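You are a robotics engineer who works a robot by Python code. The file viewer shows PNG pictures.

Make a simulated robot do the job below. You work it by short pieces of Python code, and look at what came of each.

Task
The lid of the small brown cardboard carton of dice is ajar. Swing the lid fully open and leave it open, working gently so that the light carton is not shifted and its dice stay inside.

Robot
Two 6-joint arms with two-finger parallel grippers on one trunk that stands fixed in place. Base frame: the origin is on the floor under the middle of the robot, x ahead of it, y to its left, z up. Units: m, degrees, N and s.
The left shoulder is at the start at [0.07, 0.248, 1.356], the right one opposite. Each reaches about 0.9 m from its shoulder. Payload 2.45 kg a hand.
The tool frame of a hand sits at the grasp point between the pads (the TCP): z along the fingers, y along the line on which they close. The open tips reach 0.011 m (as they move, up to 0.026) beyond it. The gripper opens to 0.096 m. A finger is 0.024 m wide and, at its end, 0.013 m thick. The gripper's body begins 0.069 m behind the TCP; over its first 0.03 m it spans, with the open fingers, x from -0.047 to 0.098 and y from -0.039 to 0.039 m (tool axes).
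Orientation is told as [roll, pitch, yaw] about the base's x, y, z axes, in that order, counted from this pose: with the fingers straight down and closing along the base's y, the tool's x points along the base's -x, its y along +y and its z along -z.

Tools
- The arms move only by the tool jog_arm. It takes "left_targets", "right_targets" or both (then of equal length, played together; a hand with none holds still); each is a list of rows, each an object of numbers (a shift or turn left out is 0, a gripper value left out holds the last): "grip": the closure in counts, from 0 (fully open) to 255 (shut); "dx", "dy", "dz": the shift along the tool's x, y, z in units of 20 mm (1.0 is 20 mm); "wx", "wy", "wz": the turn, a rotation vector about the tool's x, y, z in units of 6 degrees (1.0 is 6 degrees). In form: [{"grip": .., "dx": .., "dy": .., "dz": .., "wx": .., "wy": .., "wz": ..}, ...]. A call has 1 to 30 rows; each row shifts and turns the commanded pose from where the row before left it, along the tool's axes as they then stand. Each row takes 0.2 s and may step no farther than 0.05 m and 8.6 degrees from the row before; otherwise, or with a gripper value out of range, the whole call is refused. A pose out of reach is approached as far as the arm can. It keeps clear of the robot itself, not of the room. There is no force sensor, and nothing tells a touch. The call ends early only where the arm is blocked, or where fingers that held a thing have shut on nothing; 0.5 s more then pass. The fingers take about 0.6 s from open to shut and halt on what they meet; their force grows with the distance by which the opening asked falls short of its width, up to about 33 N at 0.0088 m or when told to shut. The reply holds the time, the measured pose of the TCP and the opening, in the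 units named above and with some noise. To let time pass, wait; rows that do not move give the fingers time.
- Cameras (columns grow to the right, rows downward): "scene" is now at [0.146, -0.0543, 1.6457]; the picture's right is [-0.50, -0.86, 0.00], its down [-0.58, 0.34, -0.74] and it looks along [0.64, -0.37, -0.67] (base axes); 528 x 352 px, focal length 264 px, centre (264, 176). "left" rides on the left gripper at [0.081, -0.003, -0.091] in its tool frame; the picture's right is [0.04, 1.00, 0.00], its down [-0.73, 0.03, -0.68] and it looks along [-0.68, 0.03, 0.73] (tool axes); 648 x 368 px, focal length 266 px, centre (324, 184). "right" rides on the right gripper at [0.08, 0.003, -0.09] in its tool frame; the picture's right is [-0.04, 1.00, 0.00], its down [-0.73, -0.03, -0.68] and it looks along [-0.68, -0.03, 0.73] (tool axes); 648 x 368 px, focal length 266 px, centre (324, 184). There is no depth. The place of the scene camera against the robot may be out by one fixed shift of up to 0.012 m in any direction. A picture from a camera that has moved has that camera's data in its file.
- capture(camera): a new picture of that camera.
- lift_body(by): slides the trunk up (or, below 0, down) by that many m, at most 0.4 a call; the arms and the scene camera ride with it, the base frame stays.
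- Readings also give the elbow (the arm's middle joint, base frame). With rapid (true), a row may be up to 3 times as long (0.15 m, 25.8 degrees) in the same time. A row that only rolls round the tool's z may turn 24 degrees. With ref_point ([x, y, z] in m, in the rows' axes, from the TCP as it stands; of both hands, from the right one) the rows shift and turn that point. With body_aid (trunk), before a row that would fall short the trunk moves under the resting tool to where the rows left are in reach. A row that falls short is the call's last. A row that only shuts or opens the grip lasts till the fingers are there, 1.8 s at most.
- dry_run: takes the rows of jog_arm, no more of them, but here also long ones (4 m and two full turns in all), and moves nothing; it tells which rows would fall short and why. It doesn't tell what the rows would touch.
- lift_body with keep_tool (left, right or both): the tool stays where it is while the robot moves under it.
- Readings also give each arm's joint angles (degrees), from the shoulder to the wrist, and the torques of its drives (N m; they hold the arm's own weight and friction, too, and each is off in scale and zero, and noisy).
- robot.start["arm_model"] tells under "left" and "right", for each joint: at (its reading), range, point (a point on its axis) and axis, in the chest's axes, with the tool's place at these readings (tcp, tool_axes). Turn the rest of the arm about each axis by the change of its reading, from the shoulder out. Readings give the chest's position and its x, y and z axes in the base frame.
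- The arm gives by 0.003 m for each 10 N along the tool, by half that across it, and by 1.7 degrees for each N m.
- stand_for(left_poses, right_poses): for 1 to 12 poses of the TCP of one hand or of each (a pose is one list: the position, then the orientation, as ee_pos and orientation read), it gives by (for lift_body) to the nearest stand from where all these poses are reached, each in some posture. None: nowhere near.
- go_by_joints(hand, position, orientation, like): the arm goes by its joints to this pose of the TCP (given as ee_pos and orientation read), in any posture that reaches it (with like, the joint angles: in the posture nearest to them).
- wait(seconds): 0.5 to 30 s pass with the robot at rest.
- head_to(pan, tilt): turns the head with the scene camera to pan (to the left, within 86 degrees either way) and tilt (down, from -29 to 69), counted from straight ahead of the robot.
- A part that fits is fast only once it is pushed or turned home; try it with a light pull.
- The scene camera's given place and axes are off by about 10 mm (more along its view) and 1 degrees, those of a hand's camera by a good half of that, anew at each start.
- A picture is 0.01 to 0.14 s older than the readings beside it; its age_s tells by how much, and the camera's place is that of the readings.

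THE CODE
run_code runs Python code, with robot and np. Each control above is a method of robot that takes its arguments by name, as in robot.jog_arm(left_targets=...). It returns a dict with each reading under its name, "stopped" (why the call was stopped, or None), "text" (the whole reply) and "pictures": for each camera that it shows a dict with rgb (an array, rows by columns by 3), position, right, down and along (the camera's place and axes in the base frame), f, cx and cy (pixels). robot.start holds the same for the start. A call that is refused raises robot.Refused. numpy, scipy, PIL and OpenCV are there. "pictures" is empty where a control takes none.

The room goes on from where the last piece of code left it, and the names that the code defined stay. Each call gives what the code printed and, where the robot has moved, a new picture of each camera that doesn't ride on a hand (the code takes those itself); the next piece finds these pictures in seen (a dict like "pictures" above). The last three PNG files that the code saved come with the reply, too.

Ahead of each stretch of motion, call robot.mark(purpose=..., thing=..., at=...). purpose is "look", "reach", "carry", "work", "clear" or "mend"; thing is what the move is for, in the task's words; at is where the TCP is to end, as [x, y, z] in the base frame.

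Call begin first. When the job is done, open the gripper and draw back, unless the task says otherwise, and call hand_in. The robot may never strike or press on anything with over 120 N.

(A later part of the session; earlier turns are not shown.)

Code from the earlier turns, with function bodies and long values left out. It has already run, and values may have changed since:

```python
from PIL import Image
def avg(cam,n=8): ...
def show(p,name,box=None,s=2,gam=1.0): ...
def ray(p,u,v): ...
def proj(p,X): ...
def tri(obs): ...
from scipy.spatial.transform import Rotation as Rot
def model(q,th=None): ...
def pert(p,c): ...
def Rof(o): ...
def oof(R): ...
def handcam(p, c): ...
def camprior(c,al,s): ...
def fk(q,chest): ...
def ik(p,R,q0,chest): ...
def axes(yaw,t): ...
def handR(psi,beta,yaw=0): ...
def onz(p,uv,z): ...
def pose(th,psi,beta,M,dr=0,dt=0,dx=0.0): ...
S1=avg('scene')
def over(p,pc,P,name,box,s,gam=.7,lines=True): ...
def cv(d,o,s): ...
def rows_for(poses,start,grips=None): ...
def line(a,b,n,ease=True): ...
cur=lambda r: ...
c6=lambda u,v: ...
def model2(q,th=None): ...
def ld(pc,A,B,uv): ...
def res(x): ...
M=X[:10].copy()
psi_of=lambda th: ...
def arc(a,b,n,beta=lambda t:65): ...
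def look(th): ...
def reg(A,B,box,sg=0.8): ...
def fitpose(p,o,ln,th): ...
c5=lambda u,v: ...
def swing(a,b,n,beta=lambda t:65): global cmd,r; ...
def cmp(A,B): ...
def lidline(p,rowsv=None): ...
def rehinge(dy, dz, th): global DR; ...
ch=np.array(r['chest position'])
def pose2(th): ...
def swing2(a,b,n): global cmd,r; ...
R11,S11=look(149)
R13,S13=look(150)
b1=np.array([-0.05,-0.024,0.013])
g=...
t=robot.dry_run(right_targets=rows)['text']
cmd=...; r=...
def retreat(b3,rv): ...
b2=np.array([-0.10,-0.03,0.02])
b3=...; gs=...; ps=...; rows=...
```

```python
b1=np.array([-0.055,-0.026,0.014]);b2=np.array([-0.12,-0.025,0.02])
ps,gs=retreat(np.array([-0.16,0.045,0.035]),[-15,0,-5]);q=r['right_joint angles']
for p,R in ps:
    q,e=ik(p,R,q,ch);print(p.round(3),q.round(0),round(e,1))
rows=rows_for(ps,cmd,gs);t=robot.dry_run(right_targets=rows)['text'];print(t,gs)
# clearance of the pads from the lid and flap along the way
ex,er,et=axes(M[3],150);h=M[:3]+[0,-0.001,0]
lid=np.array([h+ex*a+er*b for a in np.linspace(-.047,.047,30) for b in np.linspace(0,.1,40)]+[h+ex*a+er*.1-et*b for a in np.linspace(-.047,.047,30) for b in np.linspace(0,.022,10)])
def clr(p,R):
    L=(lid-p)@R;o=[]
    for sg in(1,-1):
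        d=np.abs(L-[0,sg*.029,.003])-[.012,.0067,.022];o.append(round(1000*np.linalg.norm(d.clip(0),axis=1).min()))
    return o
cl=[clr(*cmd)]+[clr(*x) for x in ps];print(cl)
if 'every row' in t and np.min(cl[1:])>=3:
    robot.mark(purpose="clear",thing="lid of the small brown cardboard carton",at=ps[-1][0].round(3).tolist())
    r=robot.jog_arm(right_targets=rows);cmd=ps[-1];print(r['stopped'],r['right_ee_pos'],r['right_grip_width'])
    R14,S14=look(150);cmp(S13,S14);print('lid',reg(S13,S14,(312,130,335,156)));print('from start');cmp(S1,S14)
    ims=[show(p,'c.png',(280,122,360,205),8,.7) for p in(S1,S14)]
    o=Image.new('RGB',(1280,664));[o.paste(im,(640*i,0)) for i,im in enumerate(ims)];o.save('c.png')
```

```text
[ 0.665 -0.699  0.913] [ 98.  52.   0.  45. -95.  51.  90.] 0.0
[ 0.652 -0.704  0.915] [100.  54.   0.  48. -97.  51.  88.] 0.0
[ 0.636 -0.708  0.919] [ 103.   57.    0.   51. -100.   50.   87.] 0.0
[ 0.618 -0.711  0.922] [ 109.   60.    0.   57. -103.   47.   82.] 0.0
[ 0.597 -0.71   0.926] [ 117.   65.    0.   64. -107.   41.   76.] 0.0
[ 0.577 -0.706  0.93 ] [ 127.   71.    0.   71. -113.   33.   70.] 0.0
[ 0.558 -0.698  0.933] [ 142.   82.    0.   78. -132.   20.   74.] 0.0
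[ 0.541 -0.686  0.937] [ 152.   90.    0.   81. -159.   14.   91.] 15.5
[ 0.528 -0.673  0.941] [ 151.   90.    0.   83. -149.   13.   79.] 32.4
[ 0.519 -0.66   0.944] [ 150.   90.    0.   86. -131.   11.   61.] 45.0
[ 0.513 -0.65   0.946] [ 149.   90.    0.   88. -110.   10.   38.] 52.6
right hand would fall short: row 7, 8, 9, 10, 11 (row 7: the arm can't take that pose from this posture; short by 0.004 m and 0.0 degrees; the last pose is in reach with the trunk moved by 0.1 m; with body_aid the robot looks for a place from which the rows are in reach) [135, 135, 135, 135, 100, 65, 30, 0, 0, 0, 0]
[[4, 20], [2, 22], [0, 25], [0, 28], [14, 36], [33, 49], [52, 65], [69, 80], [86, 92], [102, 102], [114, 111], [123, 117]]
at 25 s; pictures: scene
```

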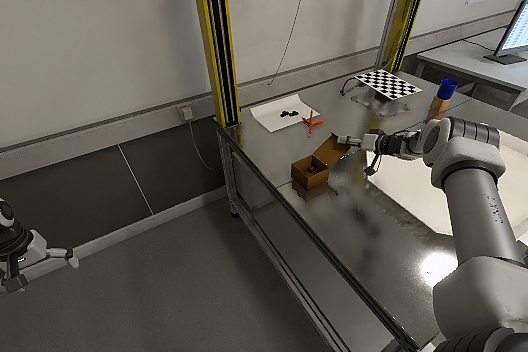

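```python
Rz=cmd[1];b1=Rz@[0,0.008,-0.055];b2=Rz@[0,0.012,-0.105];print(b1,b2)
for b3,rv in (([-0.10,0.0,0.05],[0,0,0]),([-0.10,0.02,0.06],[0,8,0]),([-0.10,0.02,0.06],[0,15,5]),([-0.10,0.05,0.07],[0,10,5]),([-0.11,0.06,0.07],[0,15,12])):
    ps,gs=retreat(np.array(b3),rv);q=r['right_joint angles'];print(b3,rv)
    for i,(p,R) in enumerate(ps):
        q,e=ik(p,R,q,ch)
        if i in(4,6,8,10):print(p.round(3),q.round(0),round(e,1))
    rows=rows_for(ps,cmd,gs);print(robot.dry_run(right_targets=rows)['text'][:90],gs,[min(clr(*x)) for x in ps])
```

```text
[-0.0496595  -0.00266636  0.02481582] [-0.09498659 -0.00786986  0.04565757]
[-0.1, 0.0, 0.05] [0, 0, 0]
[ 0.613 -0.699  0.94 ] [ 116.   63.    0.   62. -108.   44.   83.] 0.0
[ 0.589 -0.699  0.952] [ 127.   69.    0.   68. -119.   38.   84.] 0.0
[ 0.576 -0.698  0.958] [ 134.   74.    0.   72. -129.   33.   88.] 0.0
[ 0.573 -0.695  0.961] [ 137.   76.    0.   73. -134.   31.   90.] 0.0
every row is in reach [135, 135, 135, 135, 135, 100, 65, 30, 0, 0, 0] [6, 8, 11, 15, 28, 42, 53, 62, 66, 68, 69]
[-0.1, 0.02, 0.06] [0, 8, 0]
[ 0.613 -0.697  0.941] [ 118.   63.    0.   63. -112.   41.   86.] 0.0
[ 0.589 -0.693  0.955] [ 131.   70.    0.   70. -131.   32.   94.] 0.0
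[ 0.576 -0.684  0.965] [ 142.   76.    0.   75. -155.   25.  110.] 0.0
[ 0.573 -0.675  0.971] [ 146.   77.    0.   77. -164.   23.  118.] 3.8
right hand would fall short: row 10 (row 10: joint 4 at its end (1 is at the shoulder); sh [135, 135, 135, 135, 135, 100, 65, 30, 0, 0, 0] [6, 8, 11, 16, 29, 43, 54, 61, 65, 68, 69]
[-0.1, 0.02, 0.06] [0, 15, 5]
[ 0.613 -0.697  0.941] [ 118.   62.    0.   62. -116.   42.   90.] 0.0
[ 0.589 -0.693  0.955] [ 129.   68.    0.   66. -139.   36.  103.] 0.0
[ 0.576 -0.684  0.965] [ 138.   71.    0.   70. -161.   33.  119.] 0.0
[ 0.573 -0.675  0.971] [ 138.   70.    0.   70. -164.   34.  123.] 6.0
right hand would fall short: row 10 (row 10: joint 4 at its end (1 is at the shoulder); sh [135, 135, 135, 135, 135, 100, 65, 30, 0, 0, 0] [6, 8, 11, 16, 29, 44, 54, 61, 65, 67, 68]
[-0.1, 0.05, 0.07] [0, 10, 5]
[ 0.613 -0.695  0.942] [ 118.   63.    0.   62. -114.   42.   87.] 0.0
[ 0.589 -0.684  0.958] [ 132.   70.    0.   70. -136.   34.   98.] 0.0
[ 0.576 -0.664  0.972] [ 145.   76.    0.   76. -164.   27.  117.] 0.1
[ 0.573 -0.645  0.981] [ 145.   74.    0.   78. -164.   27.  118.] 10.6
right hand would fall short: row 9, 10, 11 (row 9: joint 4 at its end (1 is at the shoulde [135, 135, 135, 135, 135, 100, 65, 30, 0, 0, 0] [6, 8, 11, 17, 30, 42, 50, 58, 63, 66, 69]
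[-0.11, 0.06, 0.07] [0, 15, 12]
[ 0.612 -0.694  0.942] [ 117.   62.    0.   61. -118.   44.   91.] 0.0
[ 0.586 -0.681  0.958] [ 130.   68.    0.   67. -143.   39.  104.] 0.0
[ 0.569 -0.657  0.972] [ 140.   72.    0.   72. -164.   37.  119.] 3.6
[ 0.563 -0.635  0.981] [ 139.   70.    0.   72. -164.   40.  120.] 16.2
right hand would fall short: row 9, 10, 11 (row 9: joint 4 at its end (1 is at the shoulde [135, 135, 135, 135, 135, 100, 65, 30, 0, 0, 0] [6, 8, 12, 17, 30, 42, 51, 59, 65, 71, 76]
at 25 s; pictures: scene
```

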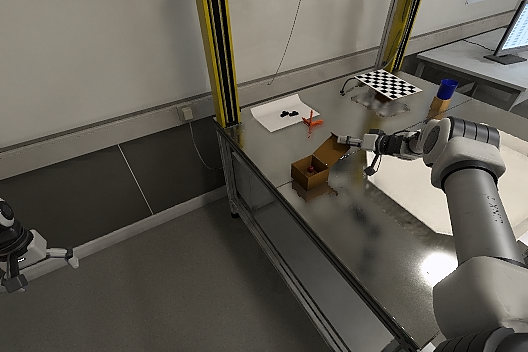

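```python
end=(cmd[0]+Rz@[0,0.013,-0.118],cmd[1]);ps=line(cmd,end,9);gs=[135,135,135,135,135,100,60,20,0]
rows=rows_for(ps,cmd,gs);t=robot.dry_run(right_targets=rows)['text'];cl=[min(clr(*x)) for x in ps];print(t,cl)
if 'every row' in t and min(cl)>=4:
    robot.mark(purpose="clear",thing="lid of the small brown cardboard carton",at=ps[-1][0].round(3).tolist())
    r=robot.jog_arm(right_targets=rows);cmd=ps[-1];print(r['stopped'],r['right_ee_pos'],r['right_grip_width'])
    R14,S14=look(150);lidline(R14);cmp(S13,S14);print('lid',reg(S13,S14,(312,130,335,156)));print('from start');cmp(S1,S14)
    show(R14,'a.png')
    ims=[show(p,'b.png',(280,122,360,205),8,.7) for p in(S1,S14)]
    o=Image.new('RGB',(1280,664));[o.paste(im,(640*i,0)) for i,im in enumerate(ims)];o.save('b.png')
```

```text
every row is in reach [6, 7, 10, 14, 28, 44, 59, 70, 77]
stopped in row 8 (right hand): the arm was blocked; the commanded pose is now the measured one [0.6007, -0.6993, 0.9464] 0.0879
lid angle 65.8, offset at hinge 82.4 mm, n=49
paper (array([ 0.19, -0.1 ]), 2.0)
edge (array([ 0.17, -0.08]), 1.7)
fFt (array([0.19, 0.1 ]), 2.2)
nFt (array([0.18, 0.2 ]), 2.7)
nFb (array([ 0.19, -0.12]), 1.2)
nHb (array([0.24, 0.23]), 3.0)
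lid (array([ 0.33, -0.07]), 3.6)
from start
paper (array([ 0.14, -0.27]), 2.6)
edge (array([ 0.11, -0.07]), 1.9)
fFt (array([0.37, 1.23]), 12.6)
nFt (array([ 1.62, -1.82]), 14.3)
nFb (array([ 1.28, -0.38]), 3.2)
nHb (array([ 1.28, -0.92]), 4.4)
at 27 s; pictures: scene, a.png, b.png
```

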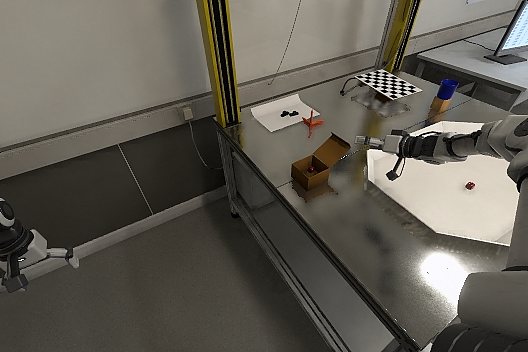

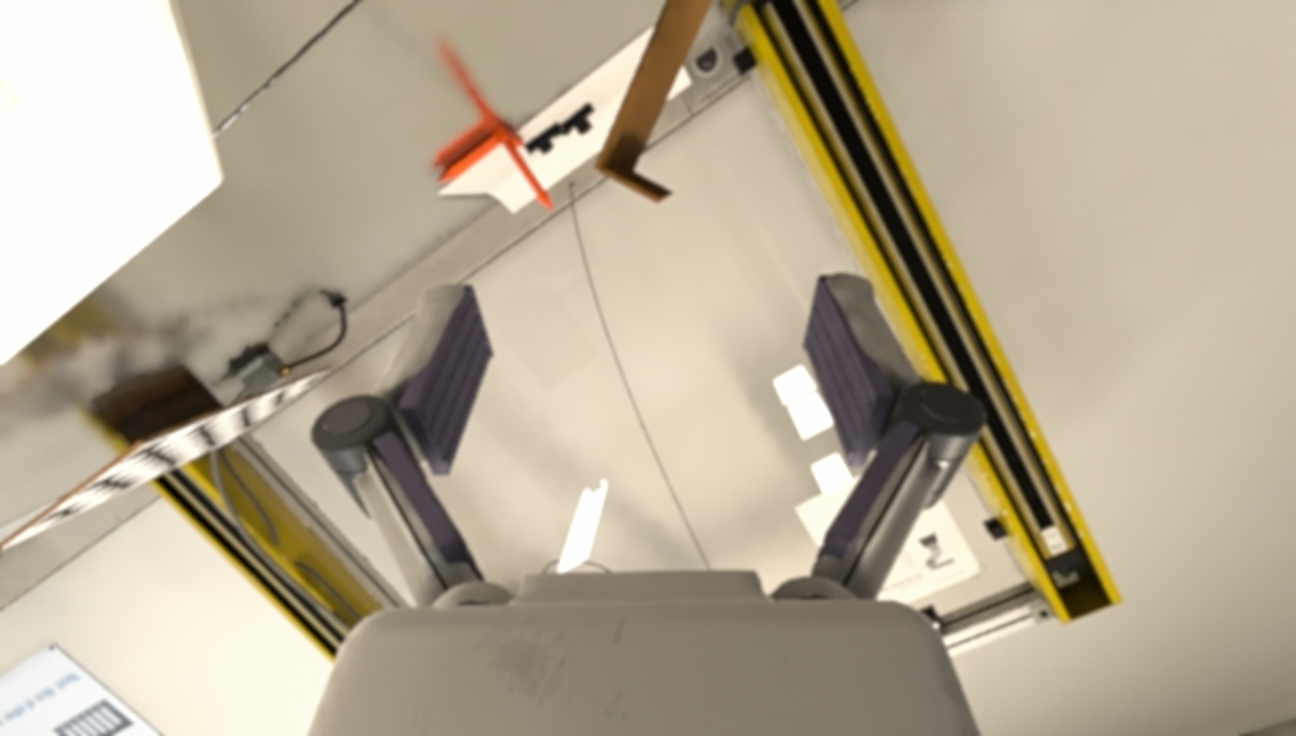

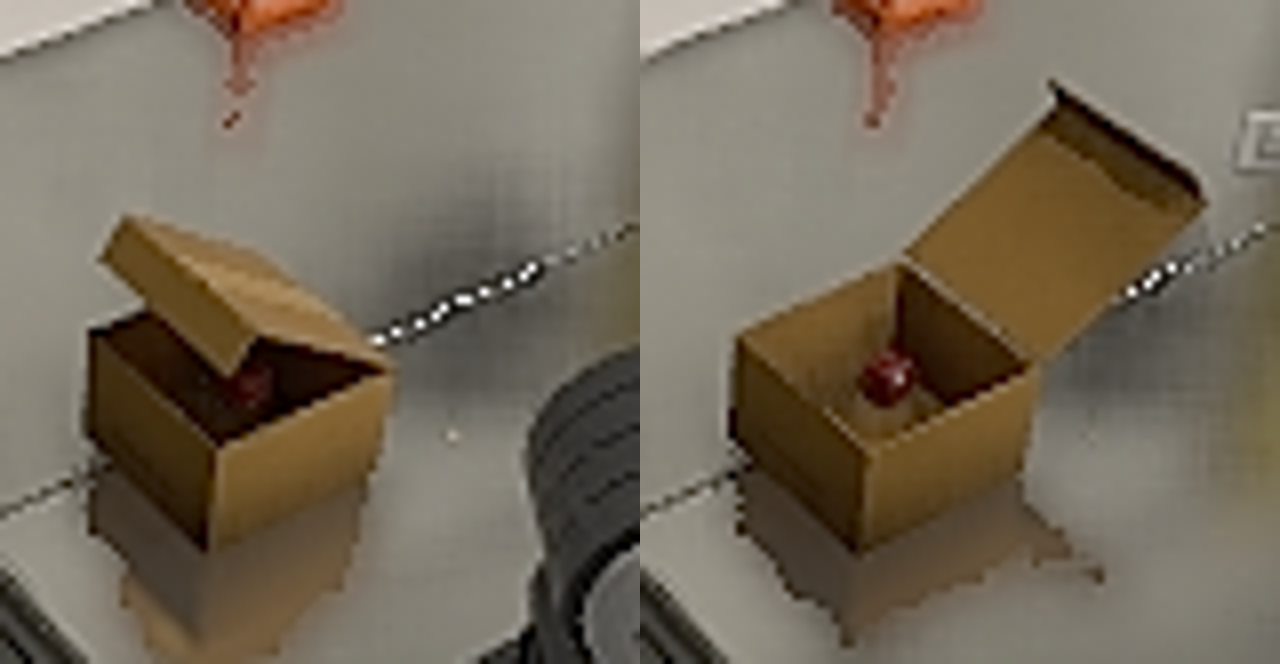

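```python
print(r['text'])
q=r['right_joint angles'];ch=np.array(r['chest position'])
for p,R in ps[3:]:
    q,e=ik(p,R,q,ch);print(p.round(3),q.round(0),round(e,1),fk(q,ch)[2][3].round(3))
show(S14,'a.png',s=3,gam=.7)
```

```text
time: 26.5
left_ee_pos: [0.6805, 0.2469, 0.895]
left_orientation: [0.2, 0.3, 0.0]
left_grip_width: 0.0962
left_joint angles: [114.4, 0.0, 0.0, 67.1, 0.0, -47.2, 0.0]
left_joint torques: [26.32, 0.72, 0.1, -4.71, -0.13, 0.12, 0.0]
left_elbow: [0.4253, 0.2494, 1.295]
right_ee_pos: [0.6007, -0.6993, 0.9464]
right_orientation: [54.1, -49.9, -50.4]
right_grip_width: 0.0879
right_joint angles: [125.4, 68.1, 0.0, 67.8, -116.6, 38.1, 82.6]
right_joint torques: [12.69, -9.83, -0.46, -4.68, 0.61, 0.66, -0.02]
right_elbow: [0.2024, -0.5958, 1.2206]
right joints allow a turn about the tool's z of: [90.0, -250.0]
trunk travel left (down, up): [-0.65, 0.19]
chest position: [0.0066, -0.0018, 1.166]
chest axes: [[1.0, 0.0002, -0.0057], [-0.0002, 1.0, 0.0014], [0.0057, -0.0014, 1.0]]
head pan, tilt: [-30.3, 42.1]
stopped in row 8 (right hand): the arm was blocked; the commanded pose is now the measured one
[ 0.627 -0.699  0.932] [ 111.   60.    0.   59. -104.   46.   83.] 0.0 [ 0.259 -0.573  1.208]
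[ 0.611 -0.701  0.94 ] [ 117.   63.    0.   63. -109.   43.   83.] 0.0 [ 0.236 -0.584  1.216]
[ 0.596 -0.702  0.947] [ 123.   67.    0.   66. -115.   40.   83.] 0.0 [ 0.21  -0.595  1.22 ]
[ 0.583 -0.703  0.954] [ 129.   71.    0.   69. -123.   37.   85.] 0.0 [ 0.184 -0.605  1.219]
[ 0.572 -0.704  0.959] [ 135.   75.    0.   71. -132.   33.   89.] 0.0 [ 0.16  -0.612  1.212]
[ 0.566 -0.705  0.962] [ 140.   79.    0.   72. -141.   31.   94.] 0.0 [ 0.142 -0.617  1.204]
at 27 s; pictures: a.png
```

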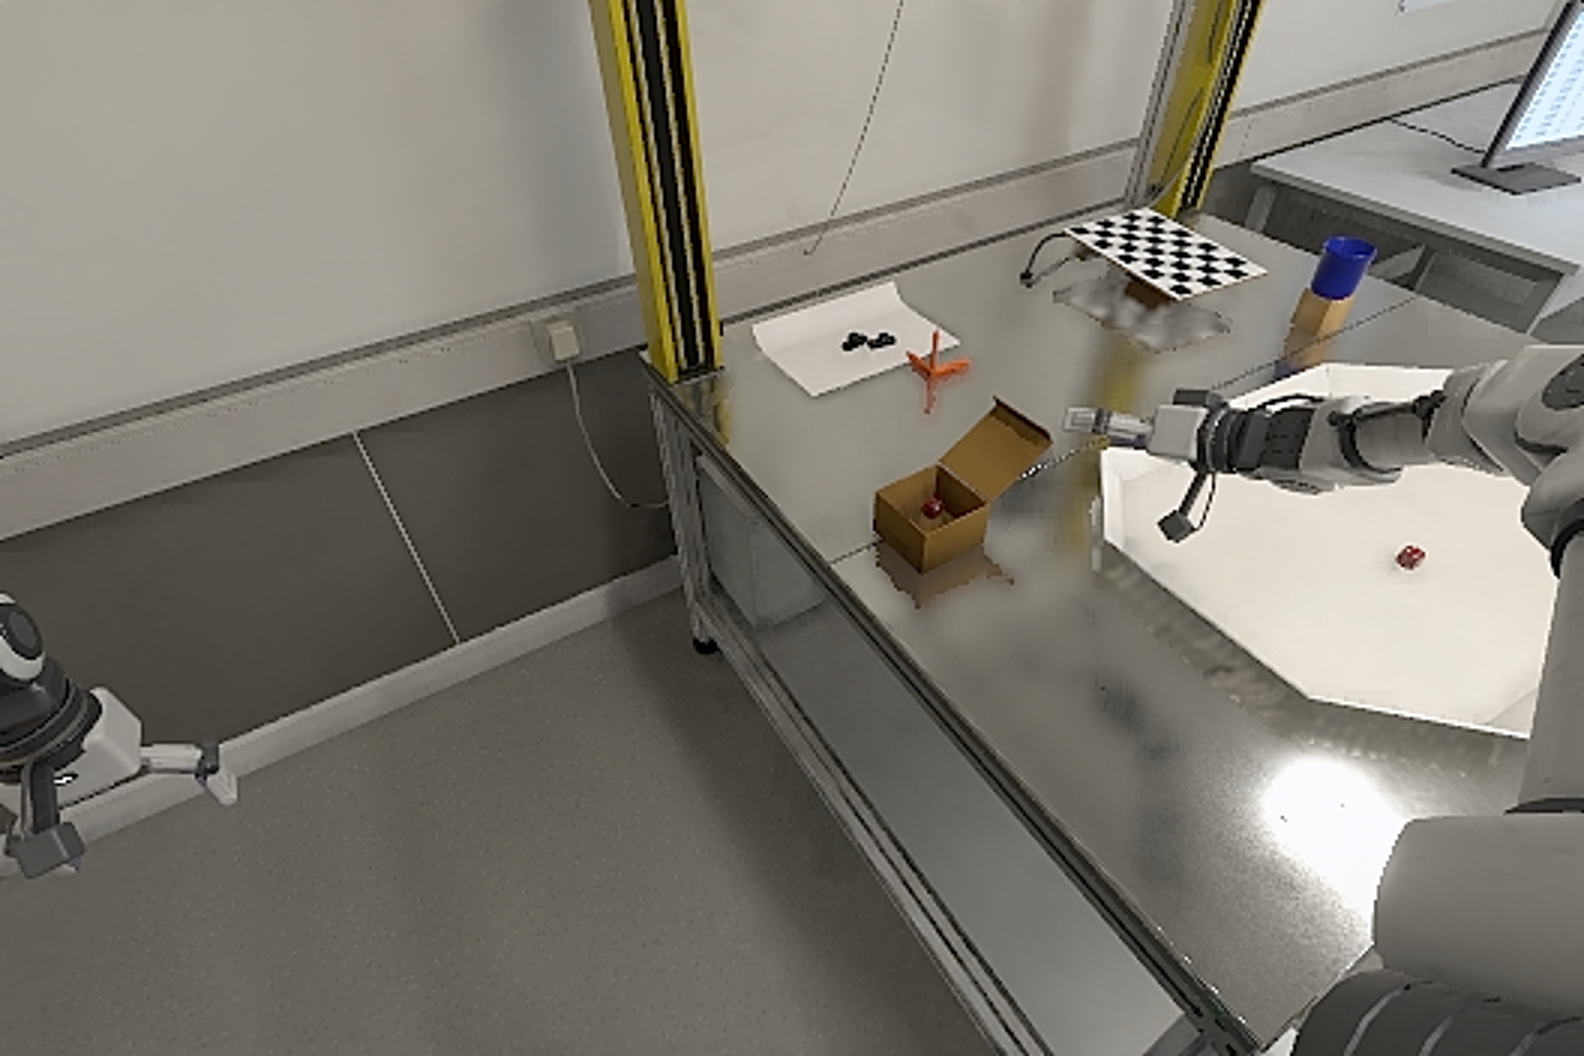

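```python
robot.mark(purpose="look",thing="room around the right elbow",at=r['right_ee_pos'])
r=robot.head_to(pan=-80,tilt=25);print(r['text'])
S15=avg('scene');show(S15,'a.png',s=3,gam=.75)
```

```text
time: 28.1
left_ee_pos: [0.6805, 0.2472, 0.8951]
left_orientation: [0.2, 0.3, 0.1]
left_grip_width: 0.0962
left_joint angles: [114.6, 0.0, 0.0, 67.3, 0.0, -47.1, 0.0]
left_joint torques: [25.93, -0.2, -0.08, -4.81, -0.03, 0.0, -0.05]
left_elbow: [0.4277, 0.2519, 1.2957]
right_ee_pos: [0.6004, -0.6995, 0.9465]
right_orientation: [54.1, -49.9, -50.4]
right_grip_width: 0.0879
right_joint angles: [125.6, 68.3, 0.0, 67.8, -117.0, 38.1, 82.8]
right_joint torques: [12.75, -9.17, -0.11, -4.8, 0.55, 0.7, 0.02]
right_elbow: [0.1986, -0.5977, 1.2229]
trunk travel left (down, up): [-0.65, 0.19]
chest position: [0.0071, -0.0016, 1.1659]
chest axes: [[1.0, 0.0001, -0.0062], [-0.0001, 1.0, 0.0012], [0.0062, -0.0012, 1.0]]
head pan, tilt: [-80.0, 24.9]
at 28 s; pictures: scene, a.png
```

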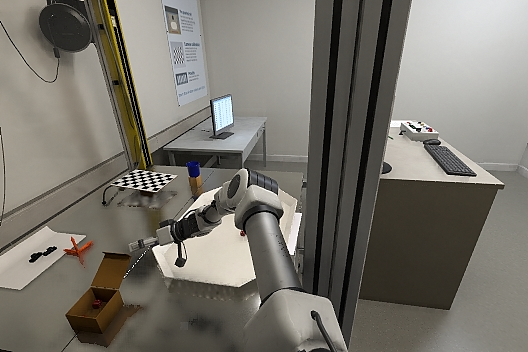

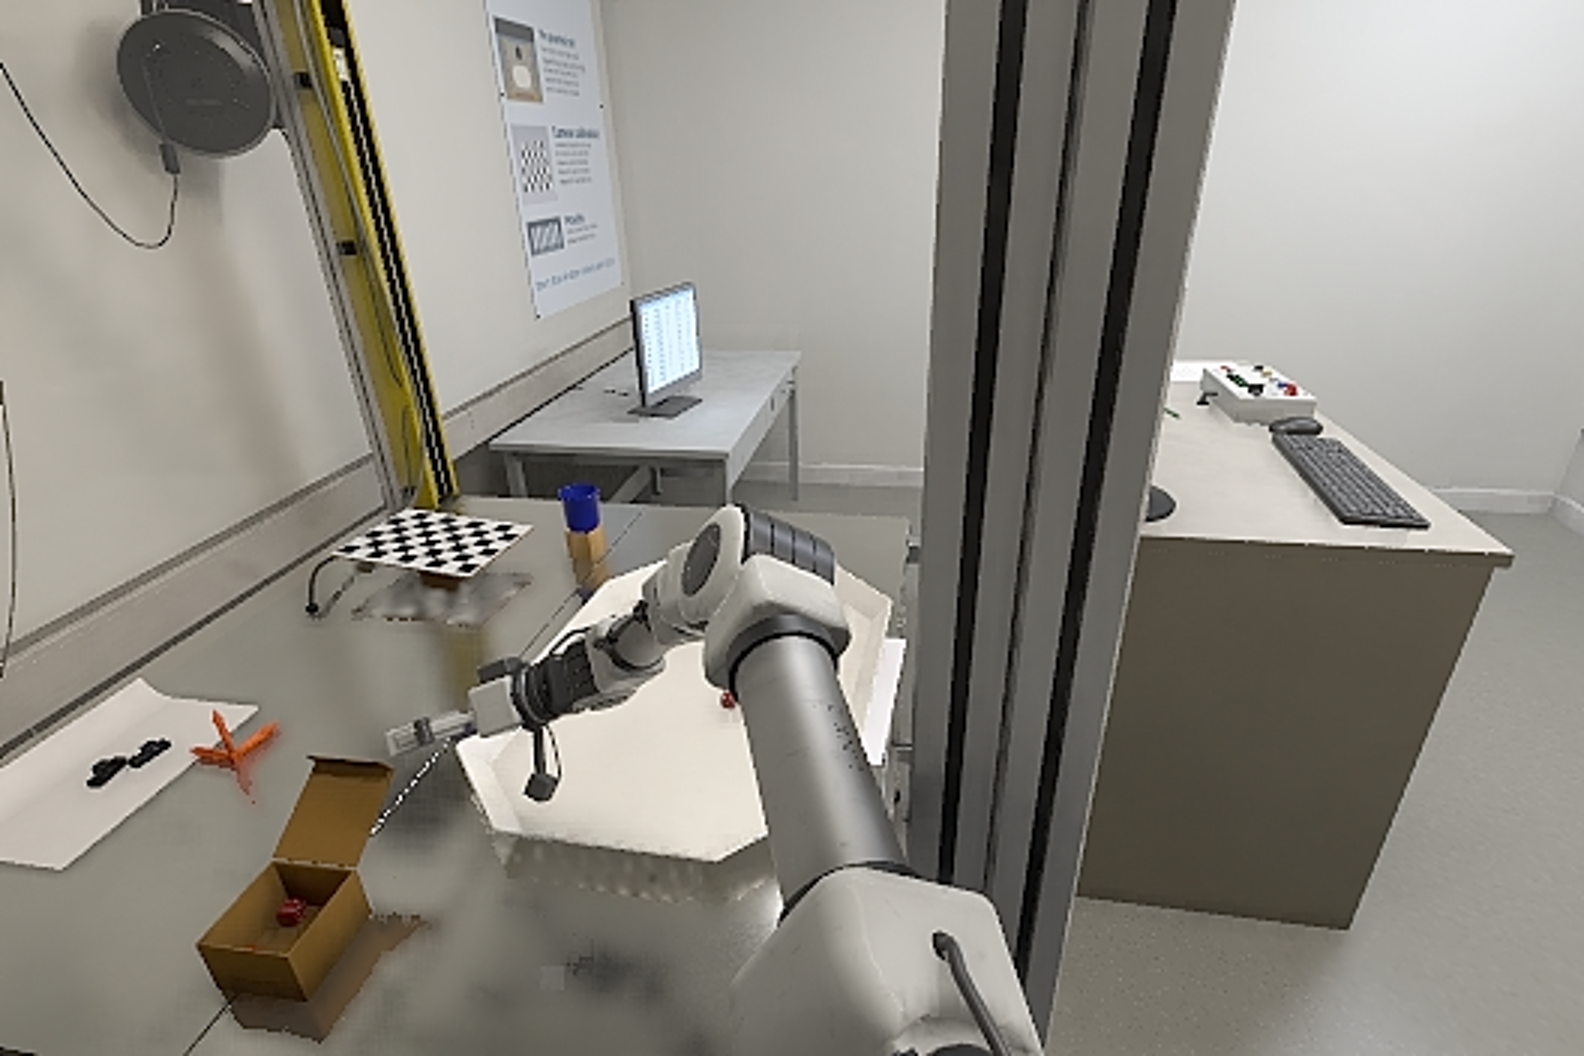

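```python
cmd=cur(r);ch=np.array(r['chest position'])
def clr2(p,R):
    L=(lid-p)@R;o=[]
    for c,hh in(([0,.058,-.012],[.014,.012,.026]),([0,-.058,-.012],[.014,.012,.026]),([.025,0,-.1],[.075,.06,.032])):
        d=np.abs(L-c)-hh;o.append(round(1000*np.linalg.norm(d.clip(0),axis=1).min()))
    return min(o)
for d,rv in (([.03,0,.10],[0,0,0]),([.04,-.02,.10],[0,0,0]),([.03,0,.10],[0,0,12]),([.03,0.02,.11],[0,0,20]),([.02,-.02,.10],[0,-8,12])):
    ps=line(cmd,(cmd[0]+d,Rot.from_rotvec(np.radians(rv)).as_matrix()@cmd[1]),8);q=r['right_joint angles'];out=[]
    for p,R in [cmd]+ps:
        q,e=ik(p,R,q,ch);el=fk(q,ch)[2];v=el[3]-el[1];out.append((round(v[0]/-v[1],3),clr2(p,R)))
    print(d,rv,q.round(0),round(e,1));print(np.array(out).T)
```

```text
[0.03, 0, 0.1] [0, 0, 0] [ 137.   66.    0.   65. -136.   34.  104.] 0.0
[[  0.415   0.408   0.397   0.387   0.379   0.374   0.373   0.374   0.376]
 [ 62.     62.     64.     67.     73.     81.     91.    100.    106.   ]]
[0.04, -0.02, 0.1] [0, 0, 0] [ 129.   62.    0.   57. -131.   40.  105.] 0.0
[[  0.415   0.414   0.414   0.417   0.424   0.435   0.448   0.46    0.469]
 [ 62.     63.     65.     71.     78.     88.    100.    109.    116.   ]]
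[0.03, 0, 0.1] [0, 0, 12] [ 123.   61.    0.   49. -132.   56.  106.] 0.0
[[  0.415   0.416   0.419   0.428   0.442   0.462   0.485   0.506   0.52 ]
 [ 62.     62.     63.     66.     71.     79.     89.     98.    104.   ]]
[0.03, 0.02, 0.11] [0, 0, 20] [ 120.   58.    0.   44. -133.   66.  106.] 0.0
[[  0.415   0.417   0.423   0.437   0.46    0.491   0.526   0.558   0.58 ]
 [ 62.     61.     61.     61.     66.     76.     86.     95.    100.   ]]
[0.02, -0.02, 0.1] [0, -8, 12] [ 117.   62.    0.   45. -120.   63.   97.] 0.0
[[  0.415   0.416   0.419   0.426   0.44    0.459   0.481   0.502   0.516]
 [ 62.     63.     66.     72.     79.     89.    100.    110.    116.   ]]
at 28 s; pictures: none, as the robot has not moved
```

```python
ps=line(cmd,(cmd[0]+[.035,-.012,.11],Rot.from_rotvec(np.radians([0,-4,11])).as_matrix()@cmd[1]),8);q=r['right_joint angles'];out=[]
for p,R in [cmd]+ps:
    q,e=ik(p,R,q,ch);el=fk(q,ch)[2];v=el[3]-el[1];out.append((round(v[0]/-v[1],3),clr2(p,R)))
out=np.array(out).T;print(out,q.round(0))
rows=rows_for(ps,cmd,[0]*8);t=robot.dry_run(right_targets=rows)['text'];print(t)
if 'every row' in t and (np.diff(out[0])>=0).all() and out[1].min()>50:
    robot.mark(purpose="clear",thing="lid of the small brown cardboard carton",at=ps[-1][0].round(3).tolist())
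    r=robot.jog_arm(right_targets=rows);print(r['text'])
    S16=avg('scene');print('lid',reg(S15,S16,(88,248,126,290)),'carton',reg(S15,S16,(62,286,126,336)),'paper',reg(S15,S16,(5,222,90,292)))
    show(S16,'a.png',(40,190,200,352),6,.75)
```

```text
[[  0.415   0.417   0.423   0.434   0.452   0.475   0.501   0.525   0.542]
 [ 62.     62.     65.     69.     77.     88.    101.    112.    119.   ]] [ 120.   60.    0.   46. -126.   59.  103.]
every row is in reach
time: 30.2
left_ee_pos: [0.6794, 0.2469, 0.8954]
left_orientation: [0.2, 0.2, 0.1]
left_grip_width: 0.0962
left_joint angles: [114.4, 0.1, 0.0, 67.0, 0.0, -47.3, 0.0]
left_joint torques: [25.74, -0.44, 0.09, -5.34, -0.02, -0.01, -0.07]
left_elbow: [0.4219, 0.2489, 1.2903]
right_ee_pos: [0.6332, -0.7113, 1.0582]
right_orientation: [58.5, -52.8, -43.0]
right_grip_width: 0.0961
right_joint angles: [124.1, 61.4, 0.0, 48.4, -128.7, 56.8, 102.9]
right_joint torques: [14.38, -11.02, -0.11, -6.26, 0.88, 0.27, -0.01]
right_elbow: [0.2341, -0.5769, 1.2363]
right joints allow a turn about the tool's z of: [70.0, -270.0]
trunk travel left (down, up): [-0.65, 0.19]
chest position: [0.0056, -0.0026, 1.1652]
chest axes: [[1.0, 0.0, -0.0042], [0.0, 1.0, 0.0021], [0.0042, -0.0021, 1.0]]
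head pan, tilt: [-80.0, 24.9]
lid (array([-0.78,  0.46]), 4.5) carton (array([-0.81,  0.54]), 2.7) paper (array([-0.62,  0.61]), 3.0)
at 30 s; pictures: scene, a.png
```

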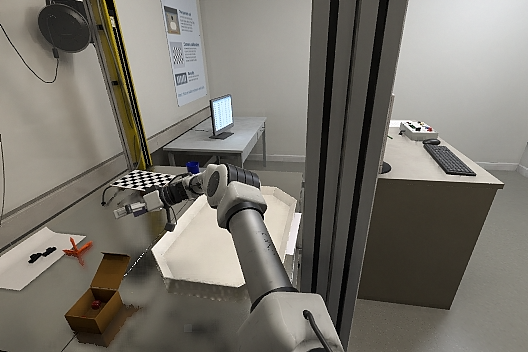

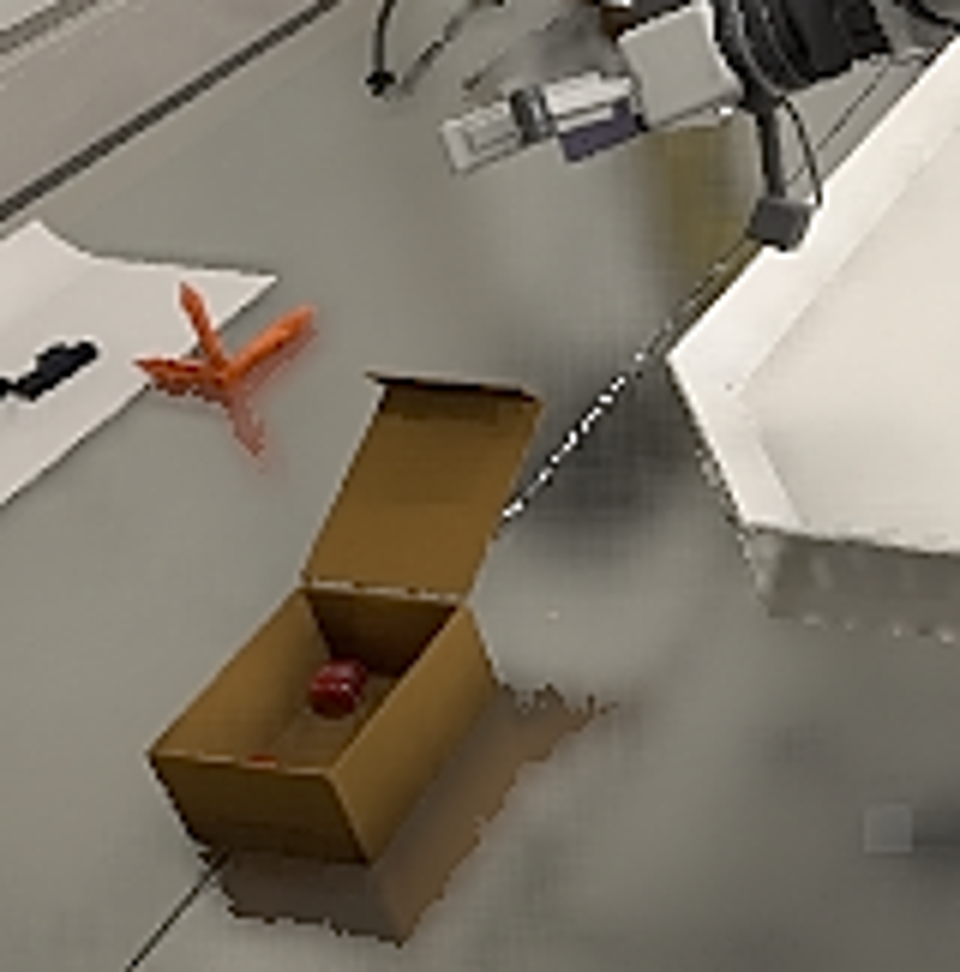

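Request:
hand_in()

```text
Handed in.
```

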